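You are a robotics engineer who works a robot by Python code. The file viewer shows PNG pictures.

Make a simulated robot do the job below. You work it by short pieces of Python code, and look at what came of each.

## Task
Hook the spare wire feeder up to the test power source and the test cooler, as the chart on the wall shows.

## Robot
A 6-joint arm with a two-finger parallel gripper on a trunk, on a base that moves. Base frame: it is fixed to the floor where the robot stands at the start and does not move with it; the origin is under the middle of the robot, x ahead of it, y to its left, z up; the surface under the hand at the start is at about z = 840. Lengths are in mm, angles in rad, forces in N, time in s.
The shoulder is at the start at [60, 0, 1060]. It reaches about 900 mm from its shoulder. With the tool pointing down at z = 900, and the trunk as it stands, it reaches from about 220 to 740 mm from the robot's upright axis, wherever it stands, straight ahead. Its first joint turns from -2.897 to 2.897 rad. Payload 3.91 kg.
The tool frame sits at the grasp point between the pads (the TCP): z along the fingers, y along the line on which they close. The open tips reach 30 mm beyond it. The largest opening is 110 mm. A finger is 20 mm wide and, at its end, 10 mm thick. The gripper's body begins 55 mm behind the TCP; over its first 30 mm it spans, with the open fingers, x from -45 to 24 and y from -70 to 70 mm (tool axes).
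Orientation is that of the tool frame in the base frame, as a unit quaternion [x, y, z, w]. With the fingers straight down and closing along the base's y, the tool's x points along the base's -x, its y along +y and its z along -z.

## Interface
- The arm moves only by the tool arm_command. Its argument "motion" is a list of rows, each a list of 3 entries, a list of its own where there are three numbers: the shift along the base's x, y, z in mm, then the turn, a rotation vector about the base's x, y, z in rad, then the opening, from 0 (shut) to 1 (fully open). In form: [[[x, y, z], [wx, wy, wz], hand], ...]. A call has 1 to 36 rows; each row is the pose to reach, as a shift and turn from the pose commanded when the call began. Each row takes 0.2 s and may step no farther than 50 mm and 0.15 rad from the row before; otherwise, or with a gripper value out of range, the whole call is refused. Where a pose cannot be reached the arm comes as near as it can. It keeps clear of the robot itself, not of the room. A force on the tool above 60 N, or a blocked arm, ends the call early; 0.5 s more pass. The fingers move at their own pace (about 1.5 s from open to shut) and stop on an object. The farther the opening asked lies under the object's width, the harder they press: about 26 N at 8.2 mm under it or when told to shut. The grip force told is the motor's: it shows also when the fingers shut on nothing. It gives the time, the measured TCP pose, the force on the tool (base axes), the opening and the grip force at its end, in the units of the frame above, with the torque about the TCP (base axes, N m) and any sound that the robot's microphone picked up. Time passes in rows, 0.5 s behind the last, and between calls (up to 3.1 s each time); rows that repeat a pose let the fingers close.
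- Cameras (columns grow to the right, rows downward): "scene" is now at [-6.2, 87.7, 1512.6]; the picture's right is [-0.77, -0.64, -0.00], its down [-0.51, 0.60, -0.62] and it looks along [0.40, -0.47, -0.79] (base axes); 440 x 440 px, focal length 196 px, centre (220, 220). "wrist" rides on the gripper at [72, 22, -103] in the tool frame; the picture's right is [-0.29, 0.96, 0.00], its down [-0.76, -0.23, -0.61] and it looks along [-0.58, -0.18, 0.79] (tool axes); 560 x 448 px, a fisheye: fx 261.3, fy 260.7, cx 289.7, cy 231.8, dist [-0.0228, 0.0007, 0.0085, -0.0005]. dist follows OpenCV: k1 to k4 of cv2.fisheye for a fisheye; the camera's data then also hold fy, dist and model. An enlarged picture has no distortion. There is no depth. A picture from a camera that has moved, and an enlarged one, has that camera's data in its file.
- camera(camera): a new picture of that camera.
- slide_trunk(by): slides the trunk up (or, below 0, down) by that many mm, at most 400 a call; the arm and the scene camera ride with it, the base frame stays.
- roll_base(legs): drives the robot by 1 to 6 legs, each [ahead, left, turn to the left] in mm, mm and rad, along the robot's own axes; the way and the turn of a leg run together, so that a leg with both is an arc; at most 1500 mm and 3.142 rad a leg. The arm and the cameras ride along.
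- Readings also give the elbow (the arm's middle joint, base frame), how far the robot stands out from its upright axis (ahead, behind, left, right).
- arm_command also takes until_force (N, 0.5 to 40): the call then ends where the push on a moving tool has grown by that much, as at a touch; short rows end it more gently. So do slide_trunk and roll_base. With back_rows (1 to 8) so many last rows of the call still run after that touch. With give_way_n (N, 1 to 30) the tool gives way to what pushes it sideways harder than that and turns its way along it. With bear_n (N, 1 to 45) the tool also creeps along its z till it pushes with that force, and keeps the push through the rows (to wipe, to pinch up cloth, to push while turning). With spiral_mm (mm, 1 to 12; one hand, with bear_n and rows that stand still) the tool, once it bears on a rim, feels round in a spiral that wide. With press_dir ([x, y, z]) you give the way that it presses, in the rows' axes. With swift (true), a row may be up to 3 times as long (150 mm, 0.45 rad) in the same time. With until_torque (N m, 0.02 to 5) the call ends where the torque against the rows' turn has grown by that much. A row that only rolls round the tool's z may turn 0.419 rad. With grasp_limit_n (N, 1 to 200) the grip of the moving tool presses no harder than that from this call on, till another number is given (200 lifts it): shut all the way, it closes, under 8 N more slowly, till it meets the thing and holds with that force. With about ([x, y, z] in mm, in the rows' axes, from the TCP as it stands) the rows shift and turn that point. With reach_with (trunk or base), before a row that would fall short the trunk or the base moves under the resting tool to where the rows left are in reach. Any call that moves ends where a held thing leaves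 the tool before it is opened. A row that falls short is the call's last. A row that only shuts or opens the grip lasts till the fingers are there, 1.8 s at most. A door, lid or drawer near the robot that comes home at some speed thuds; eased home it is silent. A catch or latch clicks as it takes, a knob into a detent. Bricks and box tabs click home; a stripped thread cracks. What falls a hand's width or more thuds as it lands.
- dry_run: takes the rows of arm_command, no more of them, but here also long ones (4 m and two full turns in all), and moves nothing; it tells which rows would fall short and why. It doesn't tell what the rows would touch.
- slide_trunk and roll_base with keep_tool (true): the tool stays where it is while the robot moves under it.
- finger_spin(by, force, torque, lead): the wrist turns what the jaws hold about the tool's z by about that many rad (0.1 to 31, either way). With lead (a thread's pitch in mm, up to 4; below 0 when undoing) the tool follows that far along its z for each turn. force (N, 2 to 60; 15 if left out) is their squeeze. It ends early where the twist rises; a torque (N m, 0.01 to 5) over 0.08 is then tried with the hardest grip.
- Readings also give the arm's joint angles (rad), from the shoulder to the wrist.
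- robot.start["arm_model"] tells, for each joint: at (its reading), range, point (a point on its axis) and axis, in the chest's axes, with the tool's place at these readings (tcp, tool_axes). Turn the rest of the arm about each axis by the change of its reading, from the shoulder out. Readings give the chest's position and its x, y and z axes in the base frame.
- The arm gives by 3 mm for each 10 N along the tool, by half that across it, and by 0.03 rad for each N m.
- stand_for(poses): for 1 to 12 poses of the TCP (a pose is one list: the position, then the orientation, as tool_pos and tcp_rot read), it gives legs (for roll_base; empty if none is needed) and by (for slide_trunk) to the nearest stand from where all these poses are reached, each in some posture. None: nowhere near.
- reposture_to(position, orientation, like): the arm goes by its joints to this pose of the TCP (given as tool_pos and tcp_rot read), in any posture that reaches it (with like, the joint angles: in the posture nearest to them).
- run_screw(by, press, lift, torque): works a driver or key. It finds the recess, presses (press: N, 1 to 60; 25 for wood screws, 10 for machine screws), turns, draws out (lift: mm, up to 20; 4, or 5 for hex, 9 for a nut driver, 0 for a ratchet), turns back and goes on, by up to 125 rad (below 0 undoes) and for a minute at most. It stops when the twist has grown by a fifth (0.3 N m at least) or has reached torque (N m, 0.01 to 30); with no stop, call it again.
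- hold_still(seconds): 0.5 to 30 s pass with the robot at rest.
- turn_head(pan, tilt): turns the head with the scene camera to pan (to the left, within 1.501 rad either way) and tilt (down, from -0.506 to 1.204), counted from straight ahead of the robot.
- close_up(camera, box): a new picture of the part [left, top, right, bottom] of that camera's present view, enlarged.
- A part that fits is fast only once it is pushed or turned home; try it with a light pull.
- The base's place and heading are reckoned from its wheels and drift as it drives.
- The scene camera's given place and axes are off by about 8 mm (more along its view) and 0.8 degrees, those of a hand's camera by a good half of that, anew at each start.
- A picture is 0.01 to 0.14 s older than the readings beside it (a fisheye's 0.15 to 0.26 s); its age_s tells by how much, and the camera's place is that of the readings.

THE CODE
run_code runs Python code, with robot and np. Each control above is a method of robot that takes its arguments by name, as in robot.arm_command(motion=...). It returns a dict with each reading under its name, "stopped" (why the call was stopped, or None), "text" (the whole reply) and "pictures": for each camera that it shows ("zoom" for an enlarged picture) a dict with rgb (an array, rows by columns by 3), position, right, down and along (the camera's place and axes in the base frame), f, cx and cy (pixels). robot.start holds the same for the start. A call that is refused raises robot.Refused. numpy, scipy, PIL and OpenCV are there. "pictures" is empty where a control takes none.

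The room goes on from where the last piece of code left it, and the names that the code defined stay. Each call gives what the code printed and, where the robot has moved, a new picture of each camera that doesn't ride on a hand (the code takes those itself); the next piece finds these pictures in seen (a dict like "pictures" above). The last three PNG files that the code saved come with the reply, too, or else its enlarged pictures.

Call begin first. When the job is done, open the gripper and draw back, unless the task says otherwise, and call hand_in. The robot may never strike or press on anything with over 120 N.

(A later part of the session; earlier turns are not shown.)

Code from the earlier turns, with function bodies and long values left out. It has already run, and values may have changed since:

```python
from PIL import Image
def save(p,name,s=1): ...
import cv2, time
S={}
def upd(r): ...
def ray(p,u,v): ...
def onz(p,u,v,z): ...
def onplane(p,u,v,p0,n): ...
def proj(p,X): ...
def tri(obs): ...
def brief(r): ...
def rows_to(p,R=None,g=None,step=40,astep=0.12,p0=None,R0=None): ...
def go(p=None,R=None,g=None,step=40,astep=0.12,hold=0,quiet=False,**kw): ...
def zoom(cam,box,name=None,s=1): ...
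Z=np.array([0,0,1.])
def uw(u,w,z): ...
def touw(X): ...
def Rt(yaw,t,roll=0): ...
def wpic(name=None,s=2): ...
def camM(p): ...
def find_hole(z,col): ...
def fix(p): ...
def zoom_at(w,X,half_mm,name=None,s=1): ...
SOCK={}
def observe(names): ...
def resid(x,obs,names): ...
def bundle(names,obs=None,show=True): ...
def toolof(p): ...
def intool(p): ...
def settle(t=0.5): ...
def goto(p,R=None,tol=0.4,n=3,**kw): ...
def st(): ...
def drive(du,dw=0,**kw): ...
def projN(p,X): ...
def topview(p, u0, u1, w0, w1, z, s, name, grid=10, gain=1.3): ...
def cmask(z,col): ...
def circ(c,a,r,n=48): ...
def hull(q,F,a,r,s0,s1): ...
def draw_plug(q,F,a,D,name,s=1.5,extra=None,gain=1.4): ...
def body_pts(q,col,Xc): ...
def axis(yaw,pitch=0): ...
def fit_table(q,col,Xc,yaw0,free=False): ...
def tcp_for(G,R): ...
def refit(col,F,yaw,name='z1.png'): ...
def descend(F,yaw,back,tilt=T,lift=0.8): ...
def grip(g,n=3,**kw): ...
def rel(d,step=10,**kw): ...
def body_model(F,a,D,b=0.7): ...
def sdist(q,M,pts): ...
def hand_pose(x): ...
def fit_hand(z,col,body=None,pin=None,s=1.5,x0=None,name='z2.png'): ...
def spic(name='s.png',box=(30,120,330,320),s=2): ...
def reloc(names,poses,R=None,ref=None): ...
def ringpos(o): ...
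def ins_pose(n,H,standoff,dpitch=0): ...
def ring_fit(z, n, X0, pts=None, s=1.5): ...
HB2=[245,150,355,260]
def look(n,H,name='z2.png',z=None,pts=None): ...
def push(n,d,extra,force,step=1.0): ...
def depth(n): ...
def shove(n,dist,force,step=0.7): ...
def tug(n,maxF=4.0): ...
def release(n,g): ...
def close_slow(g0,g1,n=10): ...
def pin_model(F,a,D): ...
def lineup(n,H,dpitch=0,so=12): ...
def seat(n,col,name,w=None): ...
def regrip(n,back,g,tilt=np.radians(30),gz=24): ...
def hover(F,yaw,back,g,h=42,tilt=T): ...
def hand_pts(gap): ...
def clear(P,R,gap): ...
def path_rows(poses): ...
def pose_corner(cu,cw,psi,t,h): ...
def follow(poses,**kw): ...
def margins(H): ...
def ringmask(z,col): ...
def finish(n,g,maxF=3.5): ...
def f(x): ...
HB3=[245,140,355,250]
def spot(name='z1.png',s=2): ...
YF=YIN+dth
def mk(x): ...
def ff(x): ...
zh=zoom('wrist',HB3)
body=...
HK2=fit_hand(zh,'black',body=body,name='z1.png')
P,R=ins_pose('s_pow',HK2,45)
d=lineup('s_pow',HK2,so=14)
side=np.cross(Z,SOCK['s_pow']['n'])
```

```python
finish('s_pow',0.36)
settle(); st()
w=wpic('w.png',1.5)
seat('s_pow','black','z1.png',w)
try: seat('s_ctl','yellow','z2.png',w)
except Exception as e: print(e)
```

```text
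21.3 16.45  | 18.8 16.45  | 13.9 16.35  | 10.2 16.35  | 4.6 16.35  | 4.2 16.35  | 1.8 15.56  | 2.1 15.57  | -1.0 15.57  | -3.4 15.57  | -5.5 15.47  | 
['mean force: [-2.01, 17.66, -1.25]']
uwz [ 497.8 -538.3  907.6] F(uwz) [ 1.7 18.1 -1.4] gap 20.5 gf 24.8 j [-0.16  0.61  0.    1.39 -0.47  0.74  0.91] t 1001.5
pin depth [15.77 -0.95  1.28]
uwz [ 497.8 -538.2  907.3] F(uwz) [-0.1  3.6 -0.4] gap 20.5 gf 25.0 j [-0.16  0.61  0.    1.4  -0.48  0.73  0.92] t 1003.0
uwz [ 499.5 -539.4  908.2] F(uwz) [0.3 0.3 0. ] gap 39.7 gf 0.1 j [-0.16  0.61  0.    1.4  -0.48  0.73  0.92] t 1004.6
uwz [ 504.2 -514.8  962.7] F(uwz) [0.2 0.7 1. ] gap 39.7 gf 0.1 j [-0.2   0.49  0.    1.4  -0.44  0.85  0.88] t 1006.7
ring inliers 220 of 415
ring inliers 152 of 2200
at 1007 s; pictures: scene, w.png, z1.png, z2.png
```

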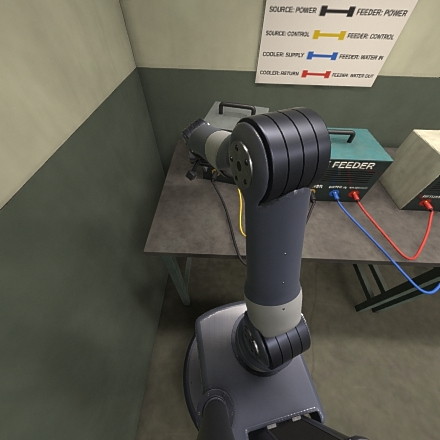

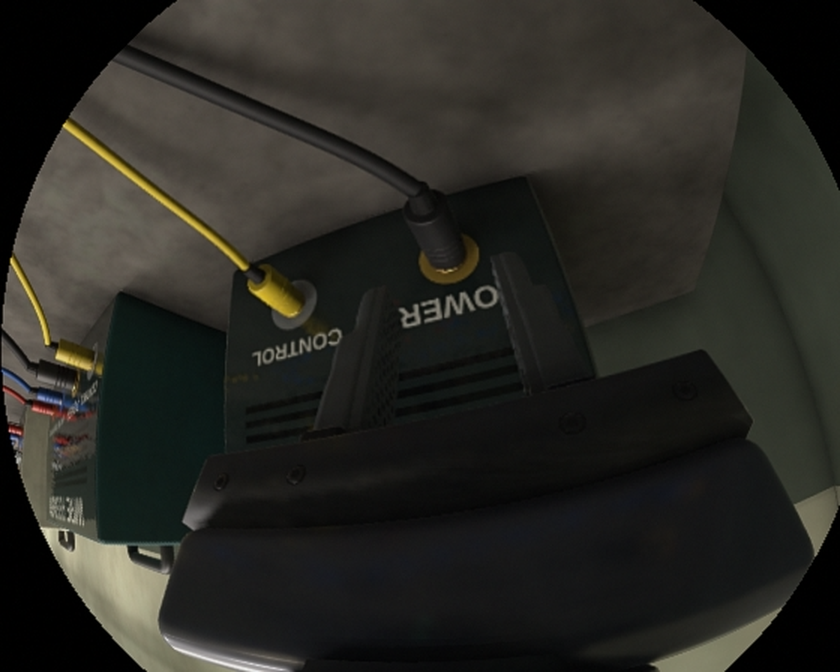

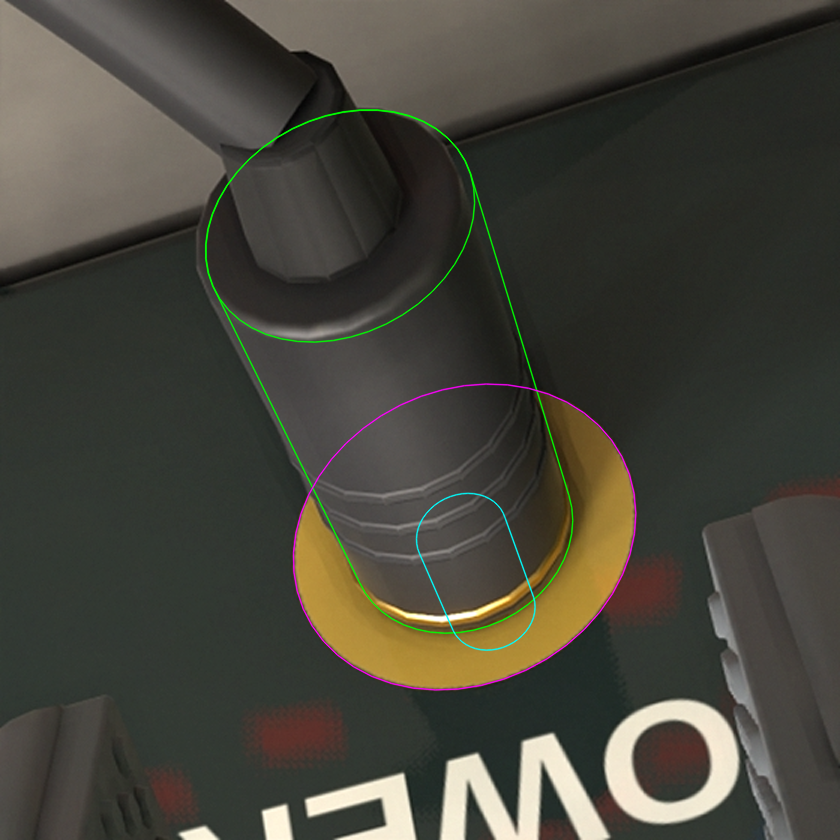

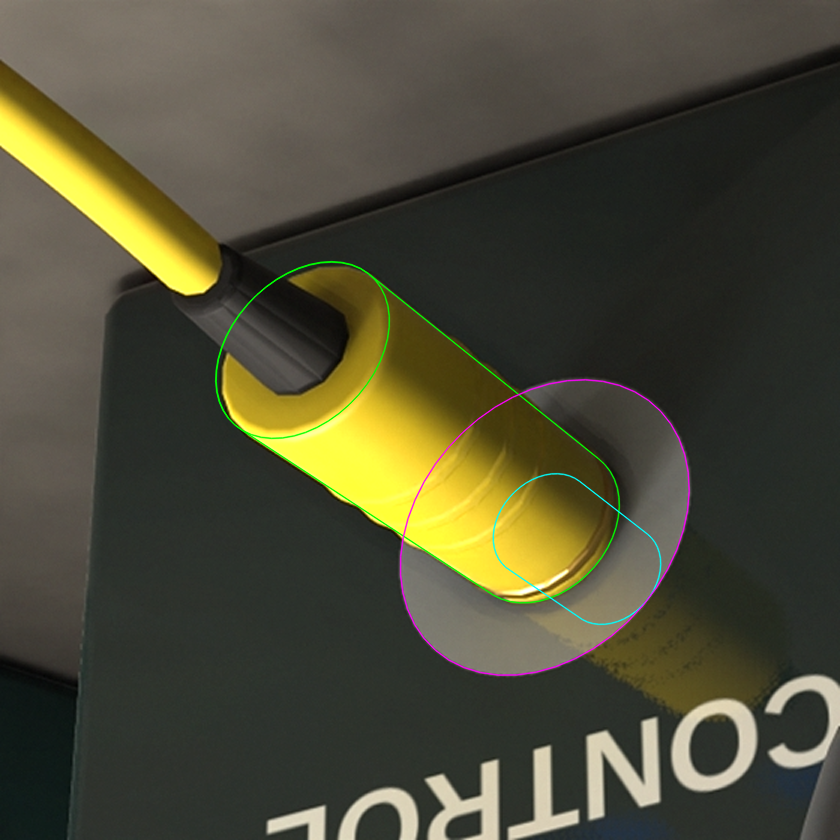

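```python
print(touw(fix(w)['position']))
z=zoom('wrist',[5,205,95,295],'z1.png',1.5)
seat('f_ctl','yellow','z2.png',w)
```

```text
[ 543.714 -403.173 1014.549]
ring inliers 33 of 3896
at 1007 s; pictures: z1.png, z2.png
```

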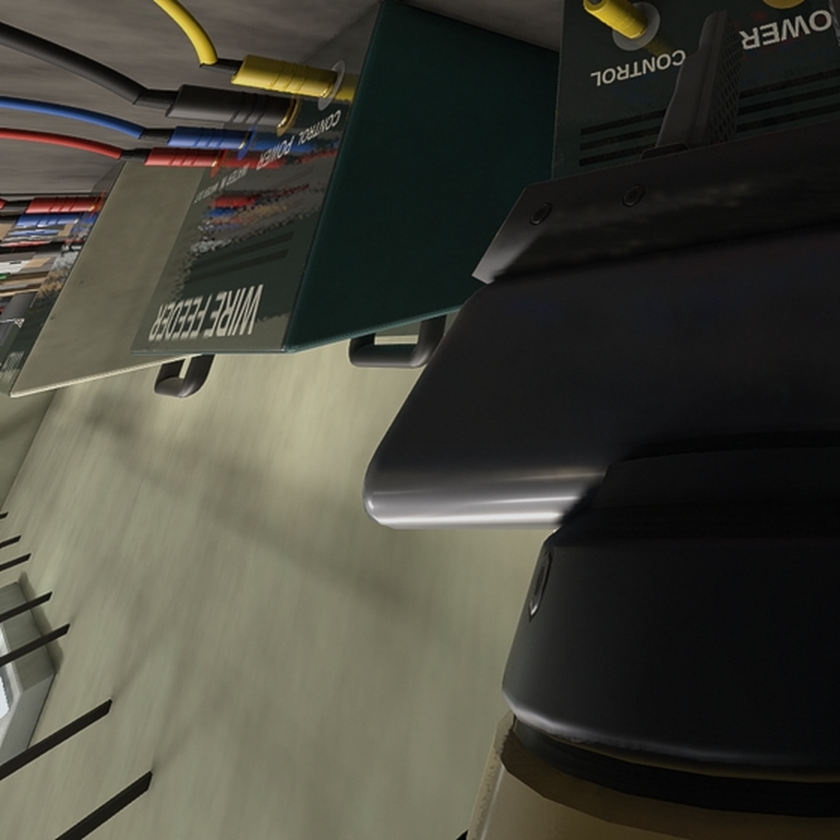

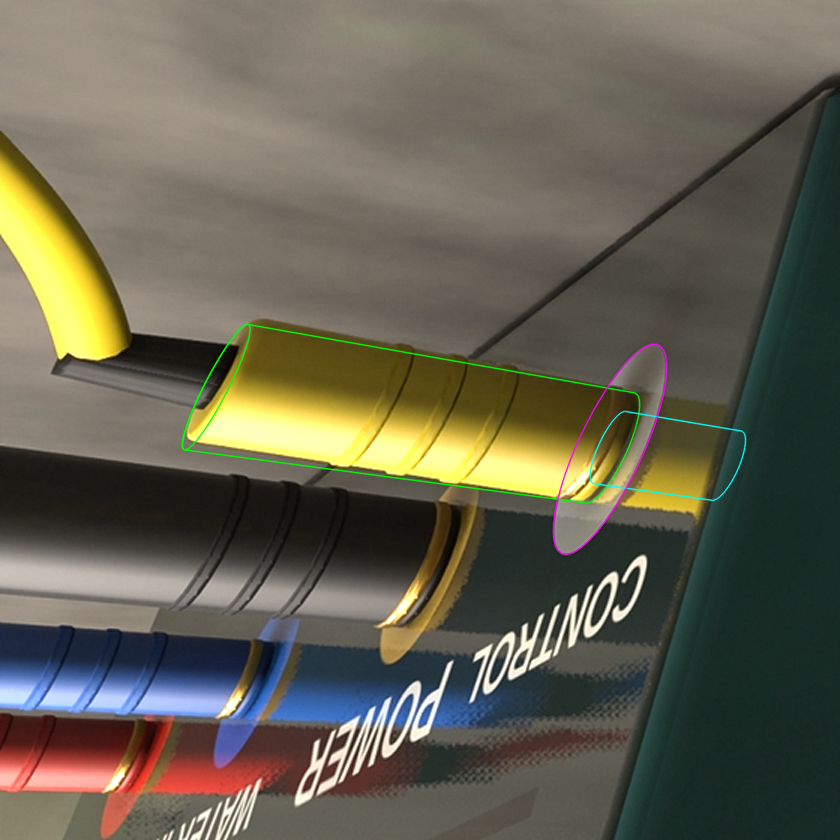

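```python
z=zoom_at(w,SOCK['f_ctl']['X']+SOCK['f_ctl']['n']*2,14); 
Image.fromarray(cv2.resize(np.clip(np.asarray(z['rgb'])*1.4,0,255).astype(np.uint8),None,fx=1.5,fy=1.5,interpolation=cv2.INTER_CUBIC)).save('z1.png')
R=Rt(YF,np.radians(30))
go(uw(480,-440,1000),S['R'],quiet=True,step=25)
go(uw(330,-440,1000),R,quiet=True,step=25); go(uw(250,-440,965),R,quiet=True,step=20); settle(); st()
w=wpic('w.png',1.5)
z,x,nt=seat('f_ctl','yellow','z2.png',w); tp,tR=toolof(z); print(touw(tp+tR.apply(x)))
```

```text
uwz [ 252.  -438.6  966.2] F(uwz) [-1.1 -0.2  0.1] gap 39.7 gf 0.1 j [ 0.48  0.21  0.    1.76  0.19  0.68 -0.36] t 1011.6
ring inliers 161 of 1785
[ 193.171 -485.98   890.268]
at 1012 s; pictures: scene, z1.png, w.png, z2.png
```

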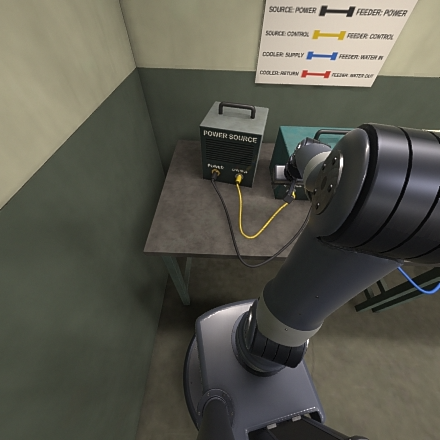

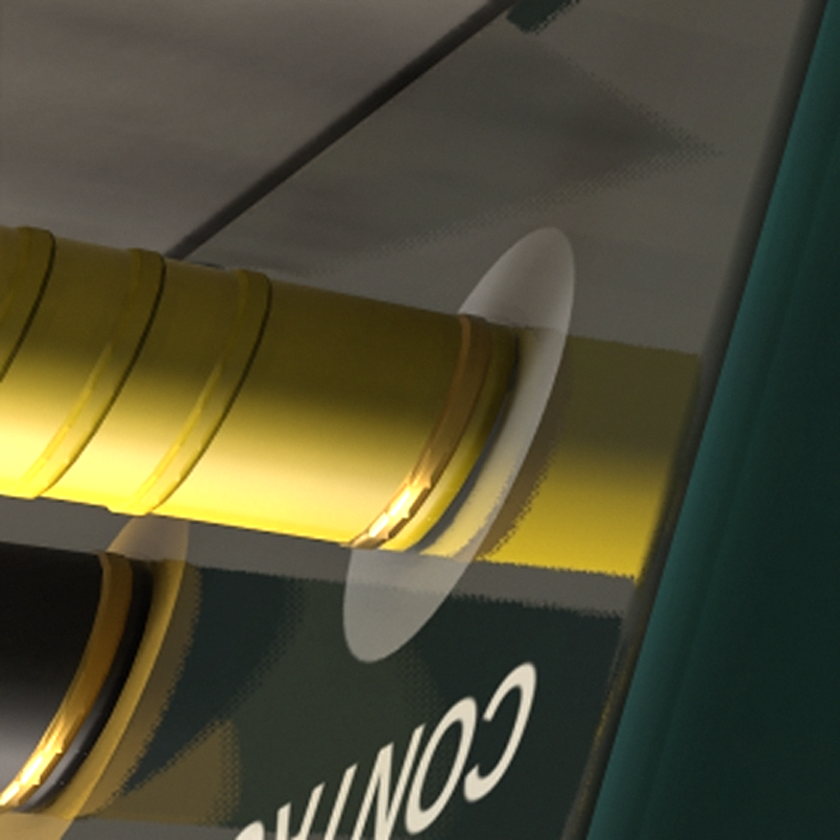

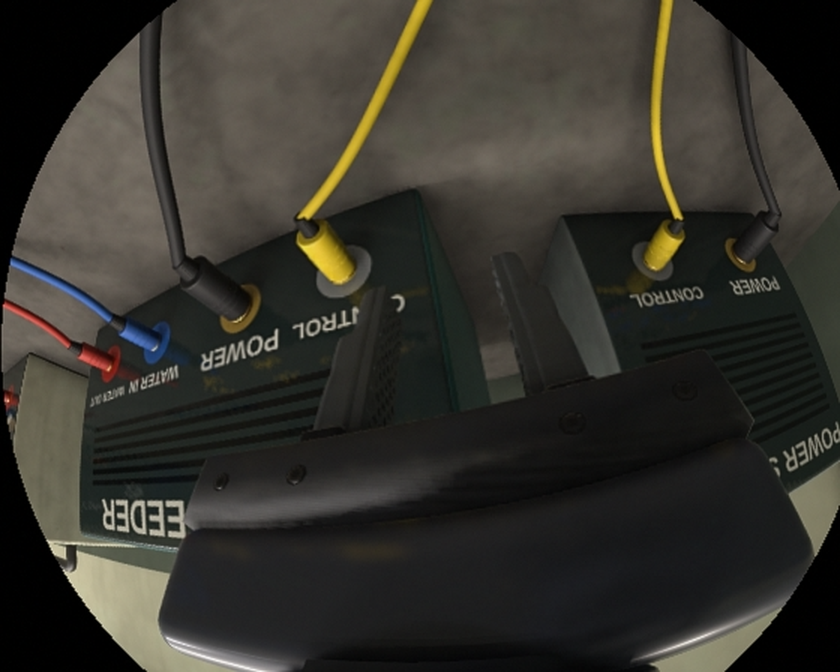

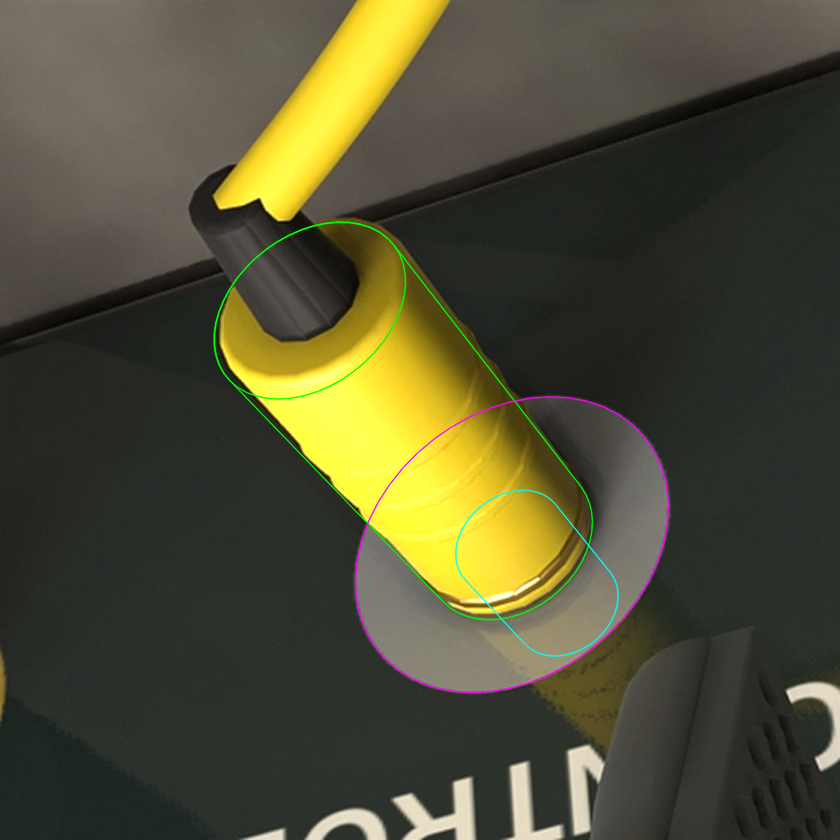

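```python
SOCK['f_ctl']['X']=uw(193.4,-486.3,890.0)
P=regrip('f_ctl',23,0.30)
z=zoom('wrist',HB3,'z1.png',1.5)
```

```text
uwz [ 193.4 -451.7  911.4] F(uwz) [ 0.2  1.4 -0.3] gap 32.7 gf 0.1 j [ 0.63  0.36  0.    1.76  0.35  0.56 -0.64] t 1019.0
at 1019 s; pictures: scene, z1.png
```

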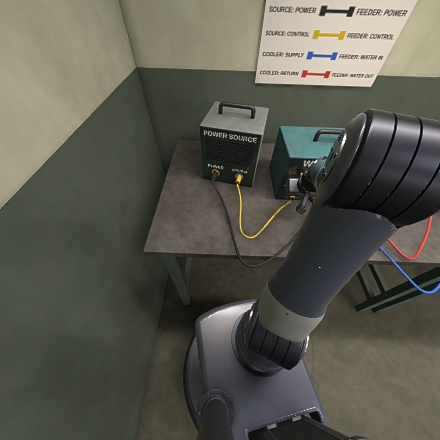

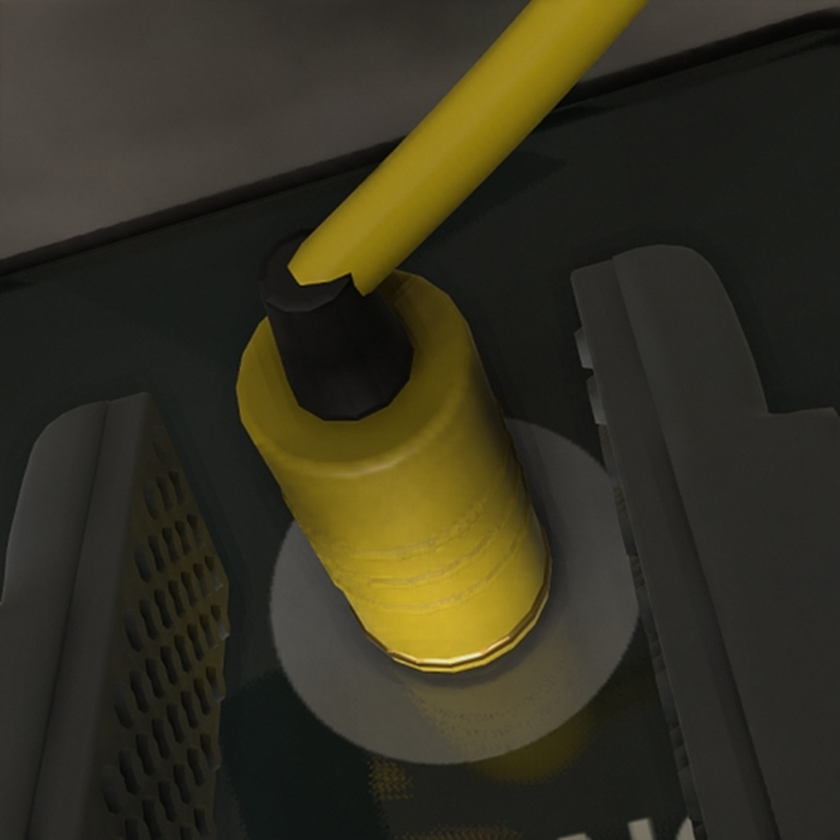

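```python
Hy=fit_hand(z,'yellow',name='z2.png')
rel(S['R'].apply([0,np.clip(Hy['x'][3],-1.5,1.5),0]),step=2)
close_slow(0.30,0.12,10); grip(0,4); settle(); st()
S['face']=S['p'].copy()
r=shove('f_ctl',9,18)
rel(SOCK['f_ctl']['n']*4.5,step=1.5); settle(); st(); print(depth('f_ctl'))
grip(0.30,4); rel(Z*55+SOCK['f_ctl']['n']*25,step=12); settle(); st()
w=wpic('w.png',1.5)
seat('f_ctl','yellow','z2.png',w); seat('f_pow','black','z1.png',w)
```

```text
centre [-3.833  0.146 27.441] pitch 27.8 yaw 0.3 front [-19.975   0.243  35.954] tip [-31.474   0.313  42.019] rms 1.09
uwz [ 192.6 -450.2  911. ] F(uwz) [-0.5  1.3  1.1] gap 16.4 gf 26.1 j [ 0.63  0.36  0.    1.75  0.35  0.57 -0.65] t 1022.9
uwz [ 192.6 -450.2  911. ] F(uwz) [0.3 1.  0.2] gap 16.4 gf 26.1 j [ 0.63  0.36  0.    1.75  0.35  0.57 -0.65] t 1023.4
["stopped in row 14: the force on the tool changed by as much as was asked; the commanded pose now lies on the row's line, as far along as the tool got"]
uwz [ 194.5 -451.1  911.6] F(uwz) [-1.4  5.1  3.7] gap 16.4 gf 26.2 j [ 0.62  0.36  0.    1.74  0.34  0.59 -0.62] t 1026.7
pin depth [0.98 1.93 0.6 ]
uwz [ 194.5 -450.9  911.3] F(uwz) [ 1.  -6.7  0.3] gap 16.4 gf 26.1 j [ 0.63  0.36  0.    1.75  0.35  0.58 -0.64] t 1028.0
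[0.76 1.87 0.3 ]
uwz [ 194.7 -450.6  911.6] F(uwz) [-0.1  0.2 -0.5] gap 32.5 gf 0.1 j [ 0.62  0.36  0.    1.75  0.35  0.58 -0.63] t 1030.0
uwz [ 192.8 -422.1  966.6] F(uwz) [0.  0.6 0. ] gap 32.5 gf 0.1 j [ 0.65  0.22  0.    1.74  0.29  0.74 -0.58] t 1032.1
ring inliers 173 of 1653
ring inliers 210 of 463
at 1032 s; pictures: scene, w.png, z2.png, z1.png
```

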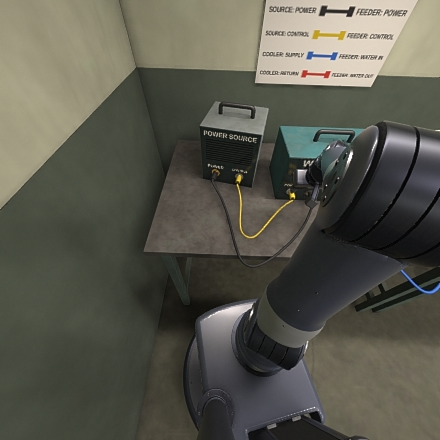

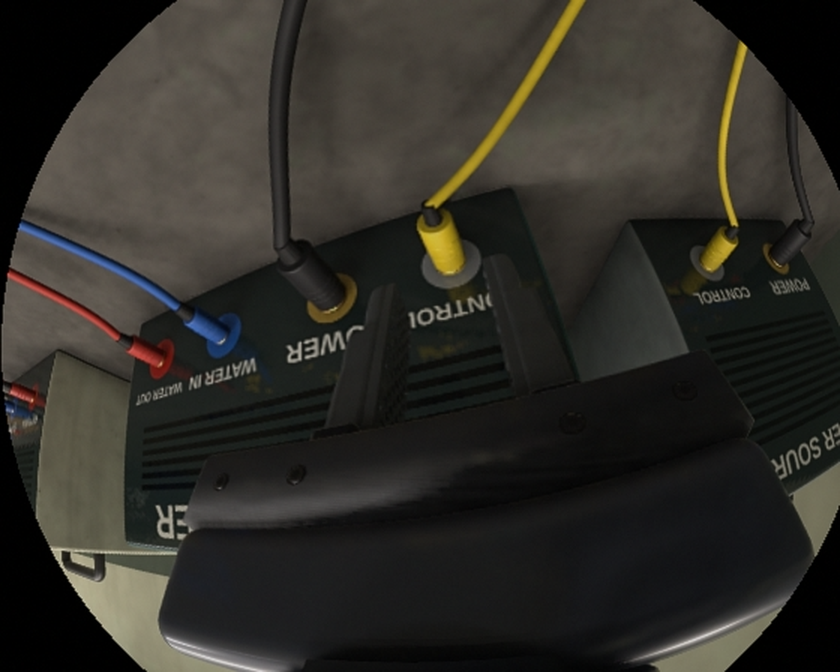

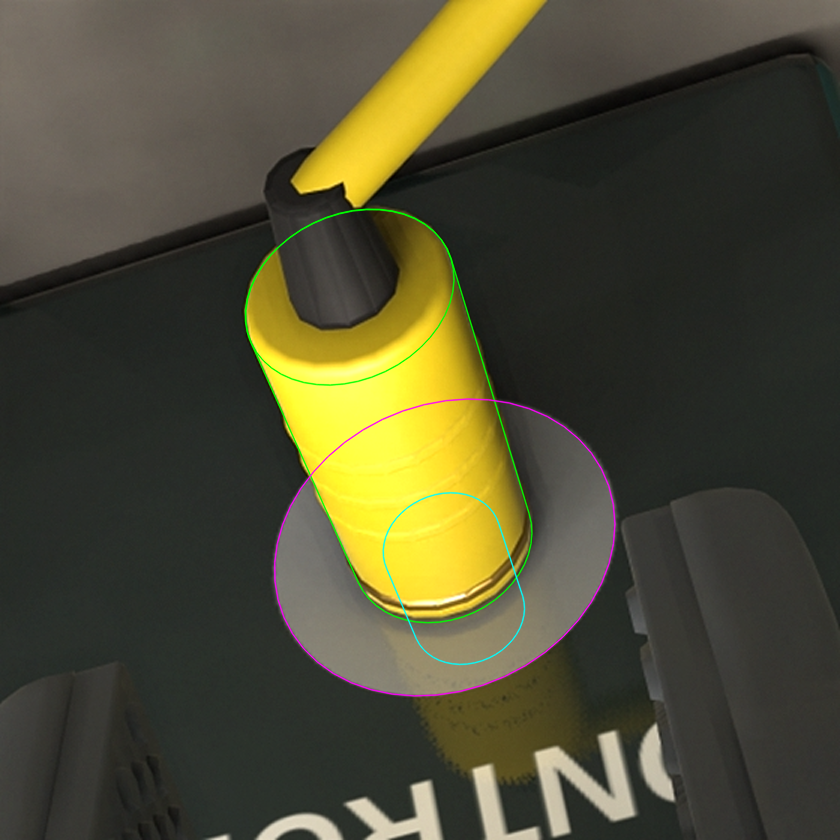

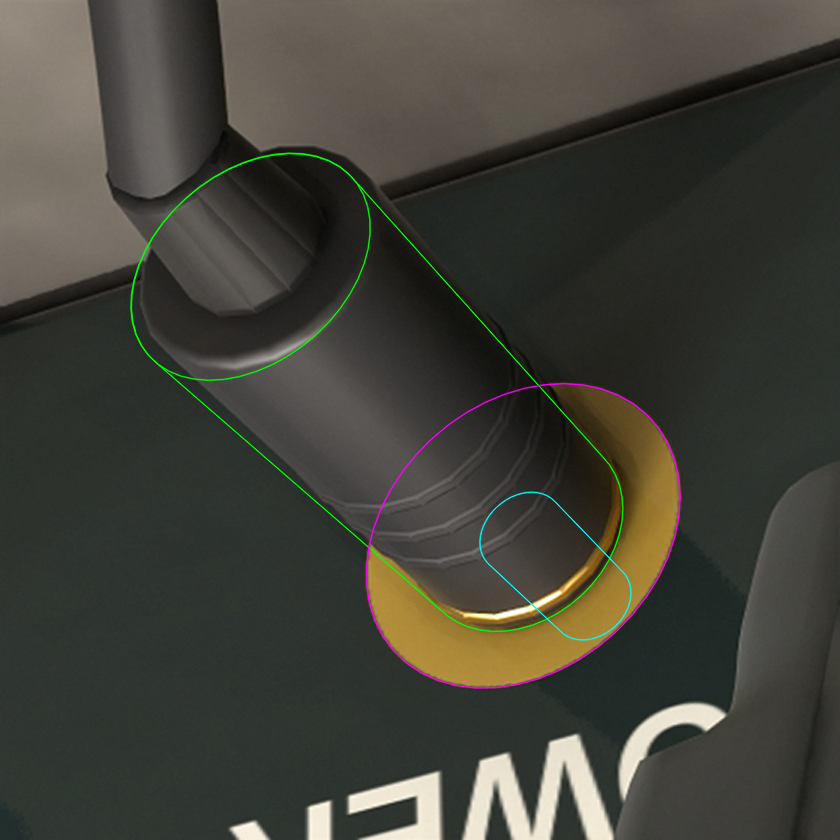

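```python
R=Rt(YF,np.radians(30))
go(uw(190,-390,1010),R,quiet=True,step=25)
P=uw(-90,-400,990); print(robot.dry_run(motion=rows_to(P,R,None,30,0.1))['text'])
go(P,R,quiet=True,step=30); settle(); st()
w=wpic('w.png',1.5)
ims=[]
for n in ('f_win','f_wout','c_ret','c_sup'):
    z=zoom_at(w,SOCK[n]['X']+SOCK[n]['n']*12,48)
    if z is not None: ims.append(cv2.resize(np.clip(np.asarray(z['rgb'])*1.4,0,255).astype(np.uint8),(500,500),interpolation=cv2.INTER_AREA))
while len(ims)<4: ims.append(np.zeros((500,500,3),np.uint8))
Image.fromarray(np.vstack([np.hstack(ims[:2]),np.hstack(ims[2:])])[::-1,::-1].copy()).save('z1.png')
```

```text
every row is in reach
uwz [ -90.8 -400.6  994.4] F(uwz) [ 0.1  1.  -0.8] gap 32.5 gf 0.0 j [ 1.21  0.61  0.    1.12  0.47  1.14 -1.12] t 1037.0
at 1037 s; pictures: scene, w.png, z1.png
```

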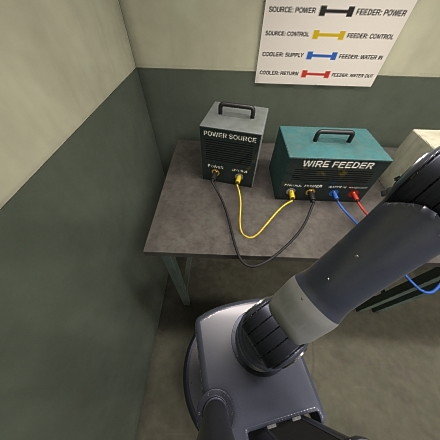

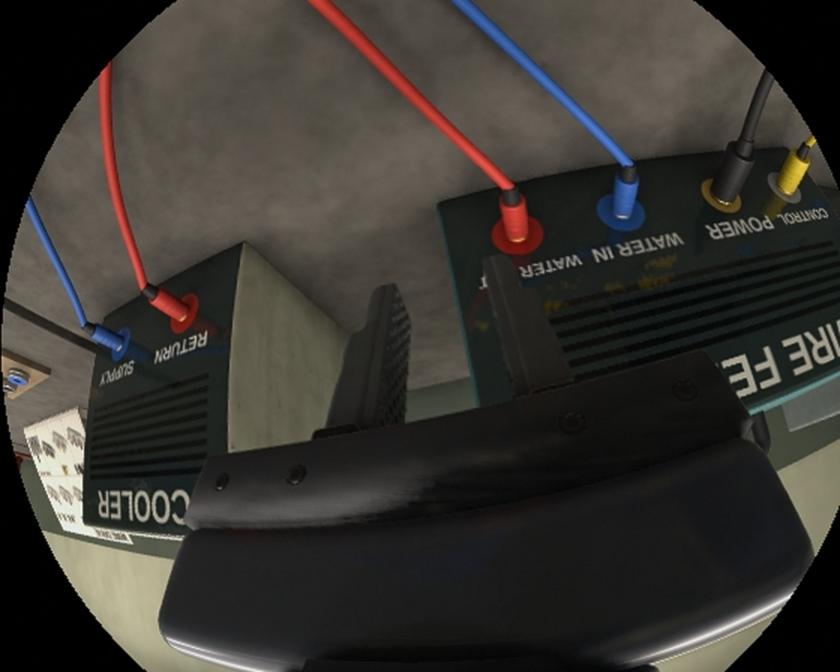

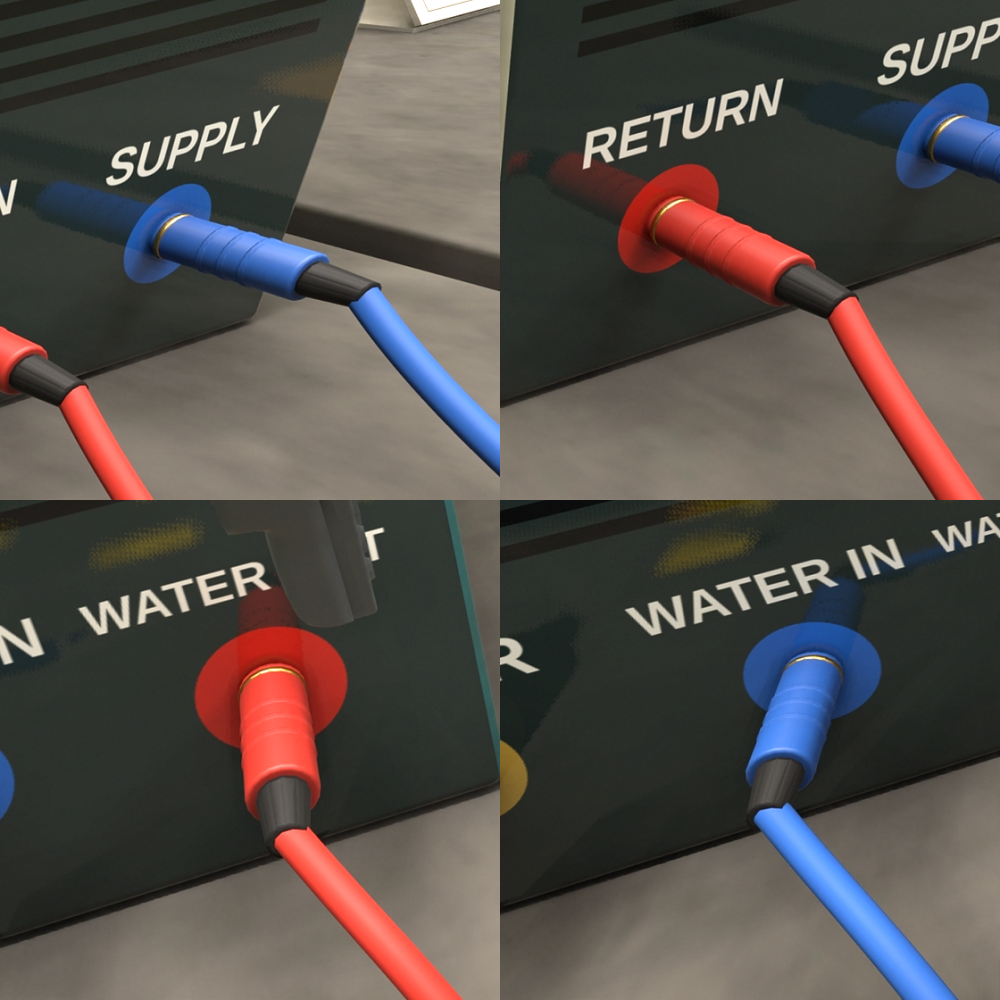

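```python
P1=uw(-60,-330,1080); P2=uw(-40,-120,1100)
print(robot.dry_run(motion=rows_to(P1,S['R'],None,30,0.1))['text'])
go(P1,S['R'],g=1.0,quiet=True,step=30)
R2=Rt(YF-np.radians(45),np.radians(20))
t=robot.dry_run(motion=rows_to(P2,R2,None,30,0.1))['text']; print(t)
if 'every row' in t: go(P2,R2,quiet=True,step=30,astep=0.1)
r=upd(robot.turn_head(pan=-0.55,tilt=0.8)); r=upd(robot.hold_still(seconds=3)); st()
p=robot.camera(camera='scene')['pictures']['scene']; save(p,'s.png',2)
```

```text
every row is in reach
every row is in reach
uwz [ -40.  -120.4 1098.5] F(uwz) [ 0.4 -0.1 -0.3] gap 110.2 gf 0.0 j [ 1.62  0.04  0.    1.47  0.2   1.34 -0.61] t 1045.3
at 1045 s; pictures: scene, s.png
```

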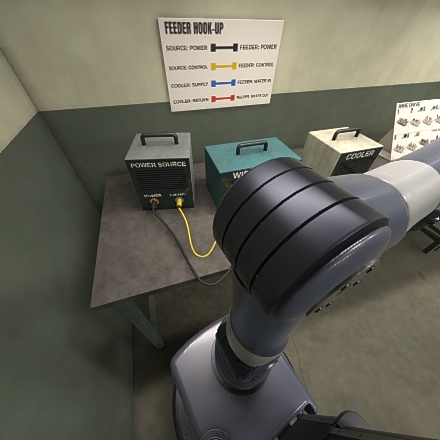

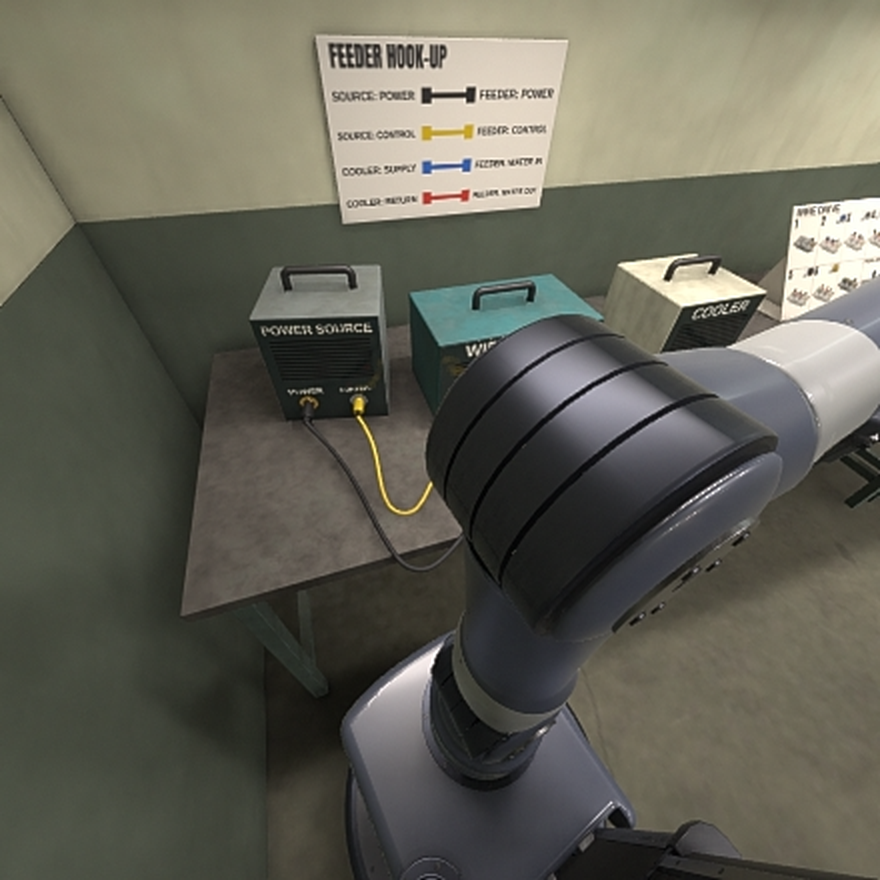

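```python
P3=uw(-330,20,1080); R3=Rt(YF-np.radians(75),np.radians(20))
t=robot.dry_run(motion=rows_to(P3,R3,None,30,0.1))['text']; print(t)
if 'every row' in t: go(P3,R3,quiet=True,step=30,astep=0.1,until_force=15)
r=upd(robot.hold_still(seconds=2)); st()
z=zoom('scene',[110,20,410,320],'z1.png',2)
```

```text
every row is in reach
uwz [-332.9   19.7 1080.8] F(uwz) [-0.3 -0.3 -0.3] gap 110.2 gf 0.0 j [ 1.9   0.88  0.    0.35  0.11  1.58 -0.32] t 1060.7
at 1061 s; pictures: scene, z1.png
```

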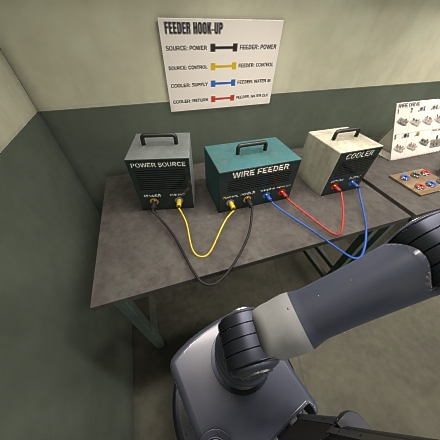

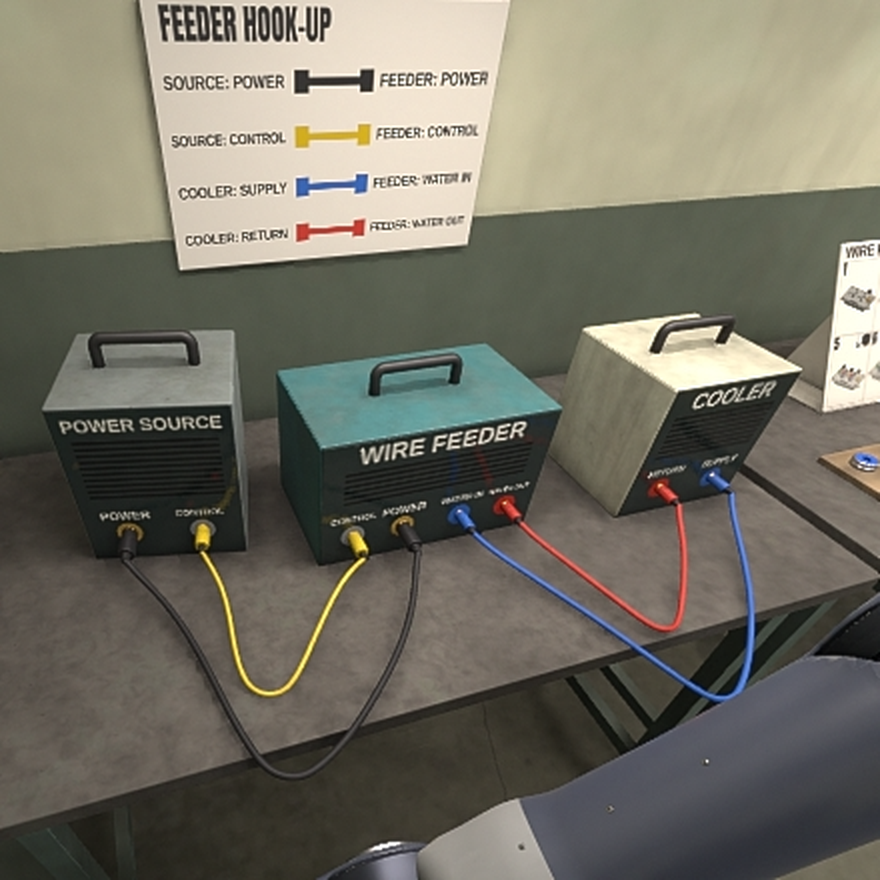

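Request:
hand_in()

```text
Handed in.
```

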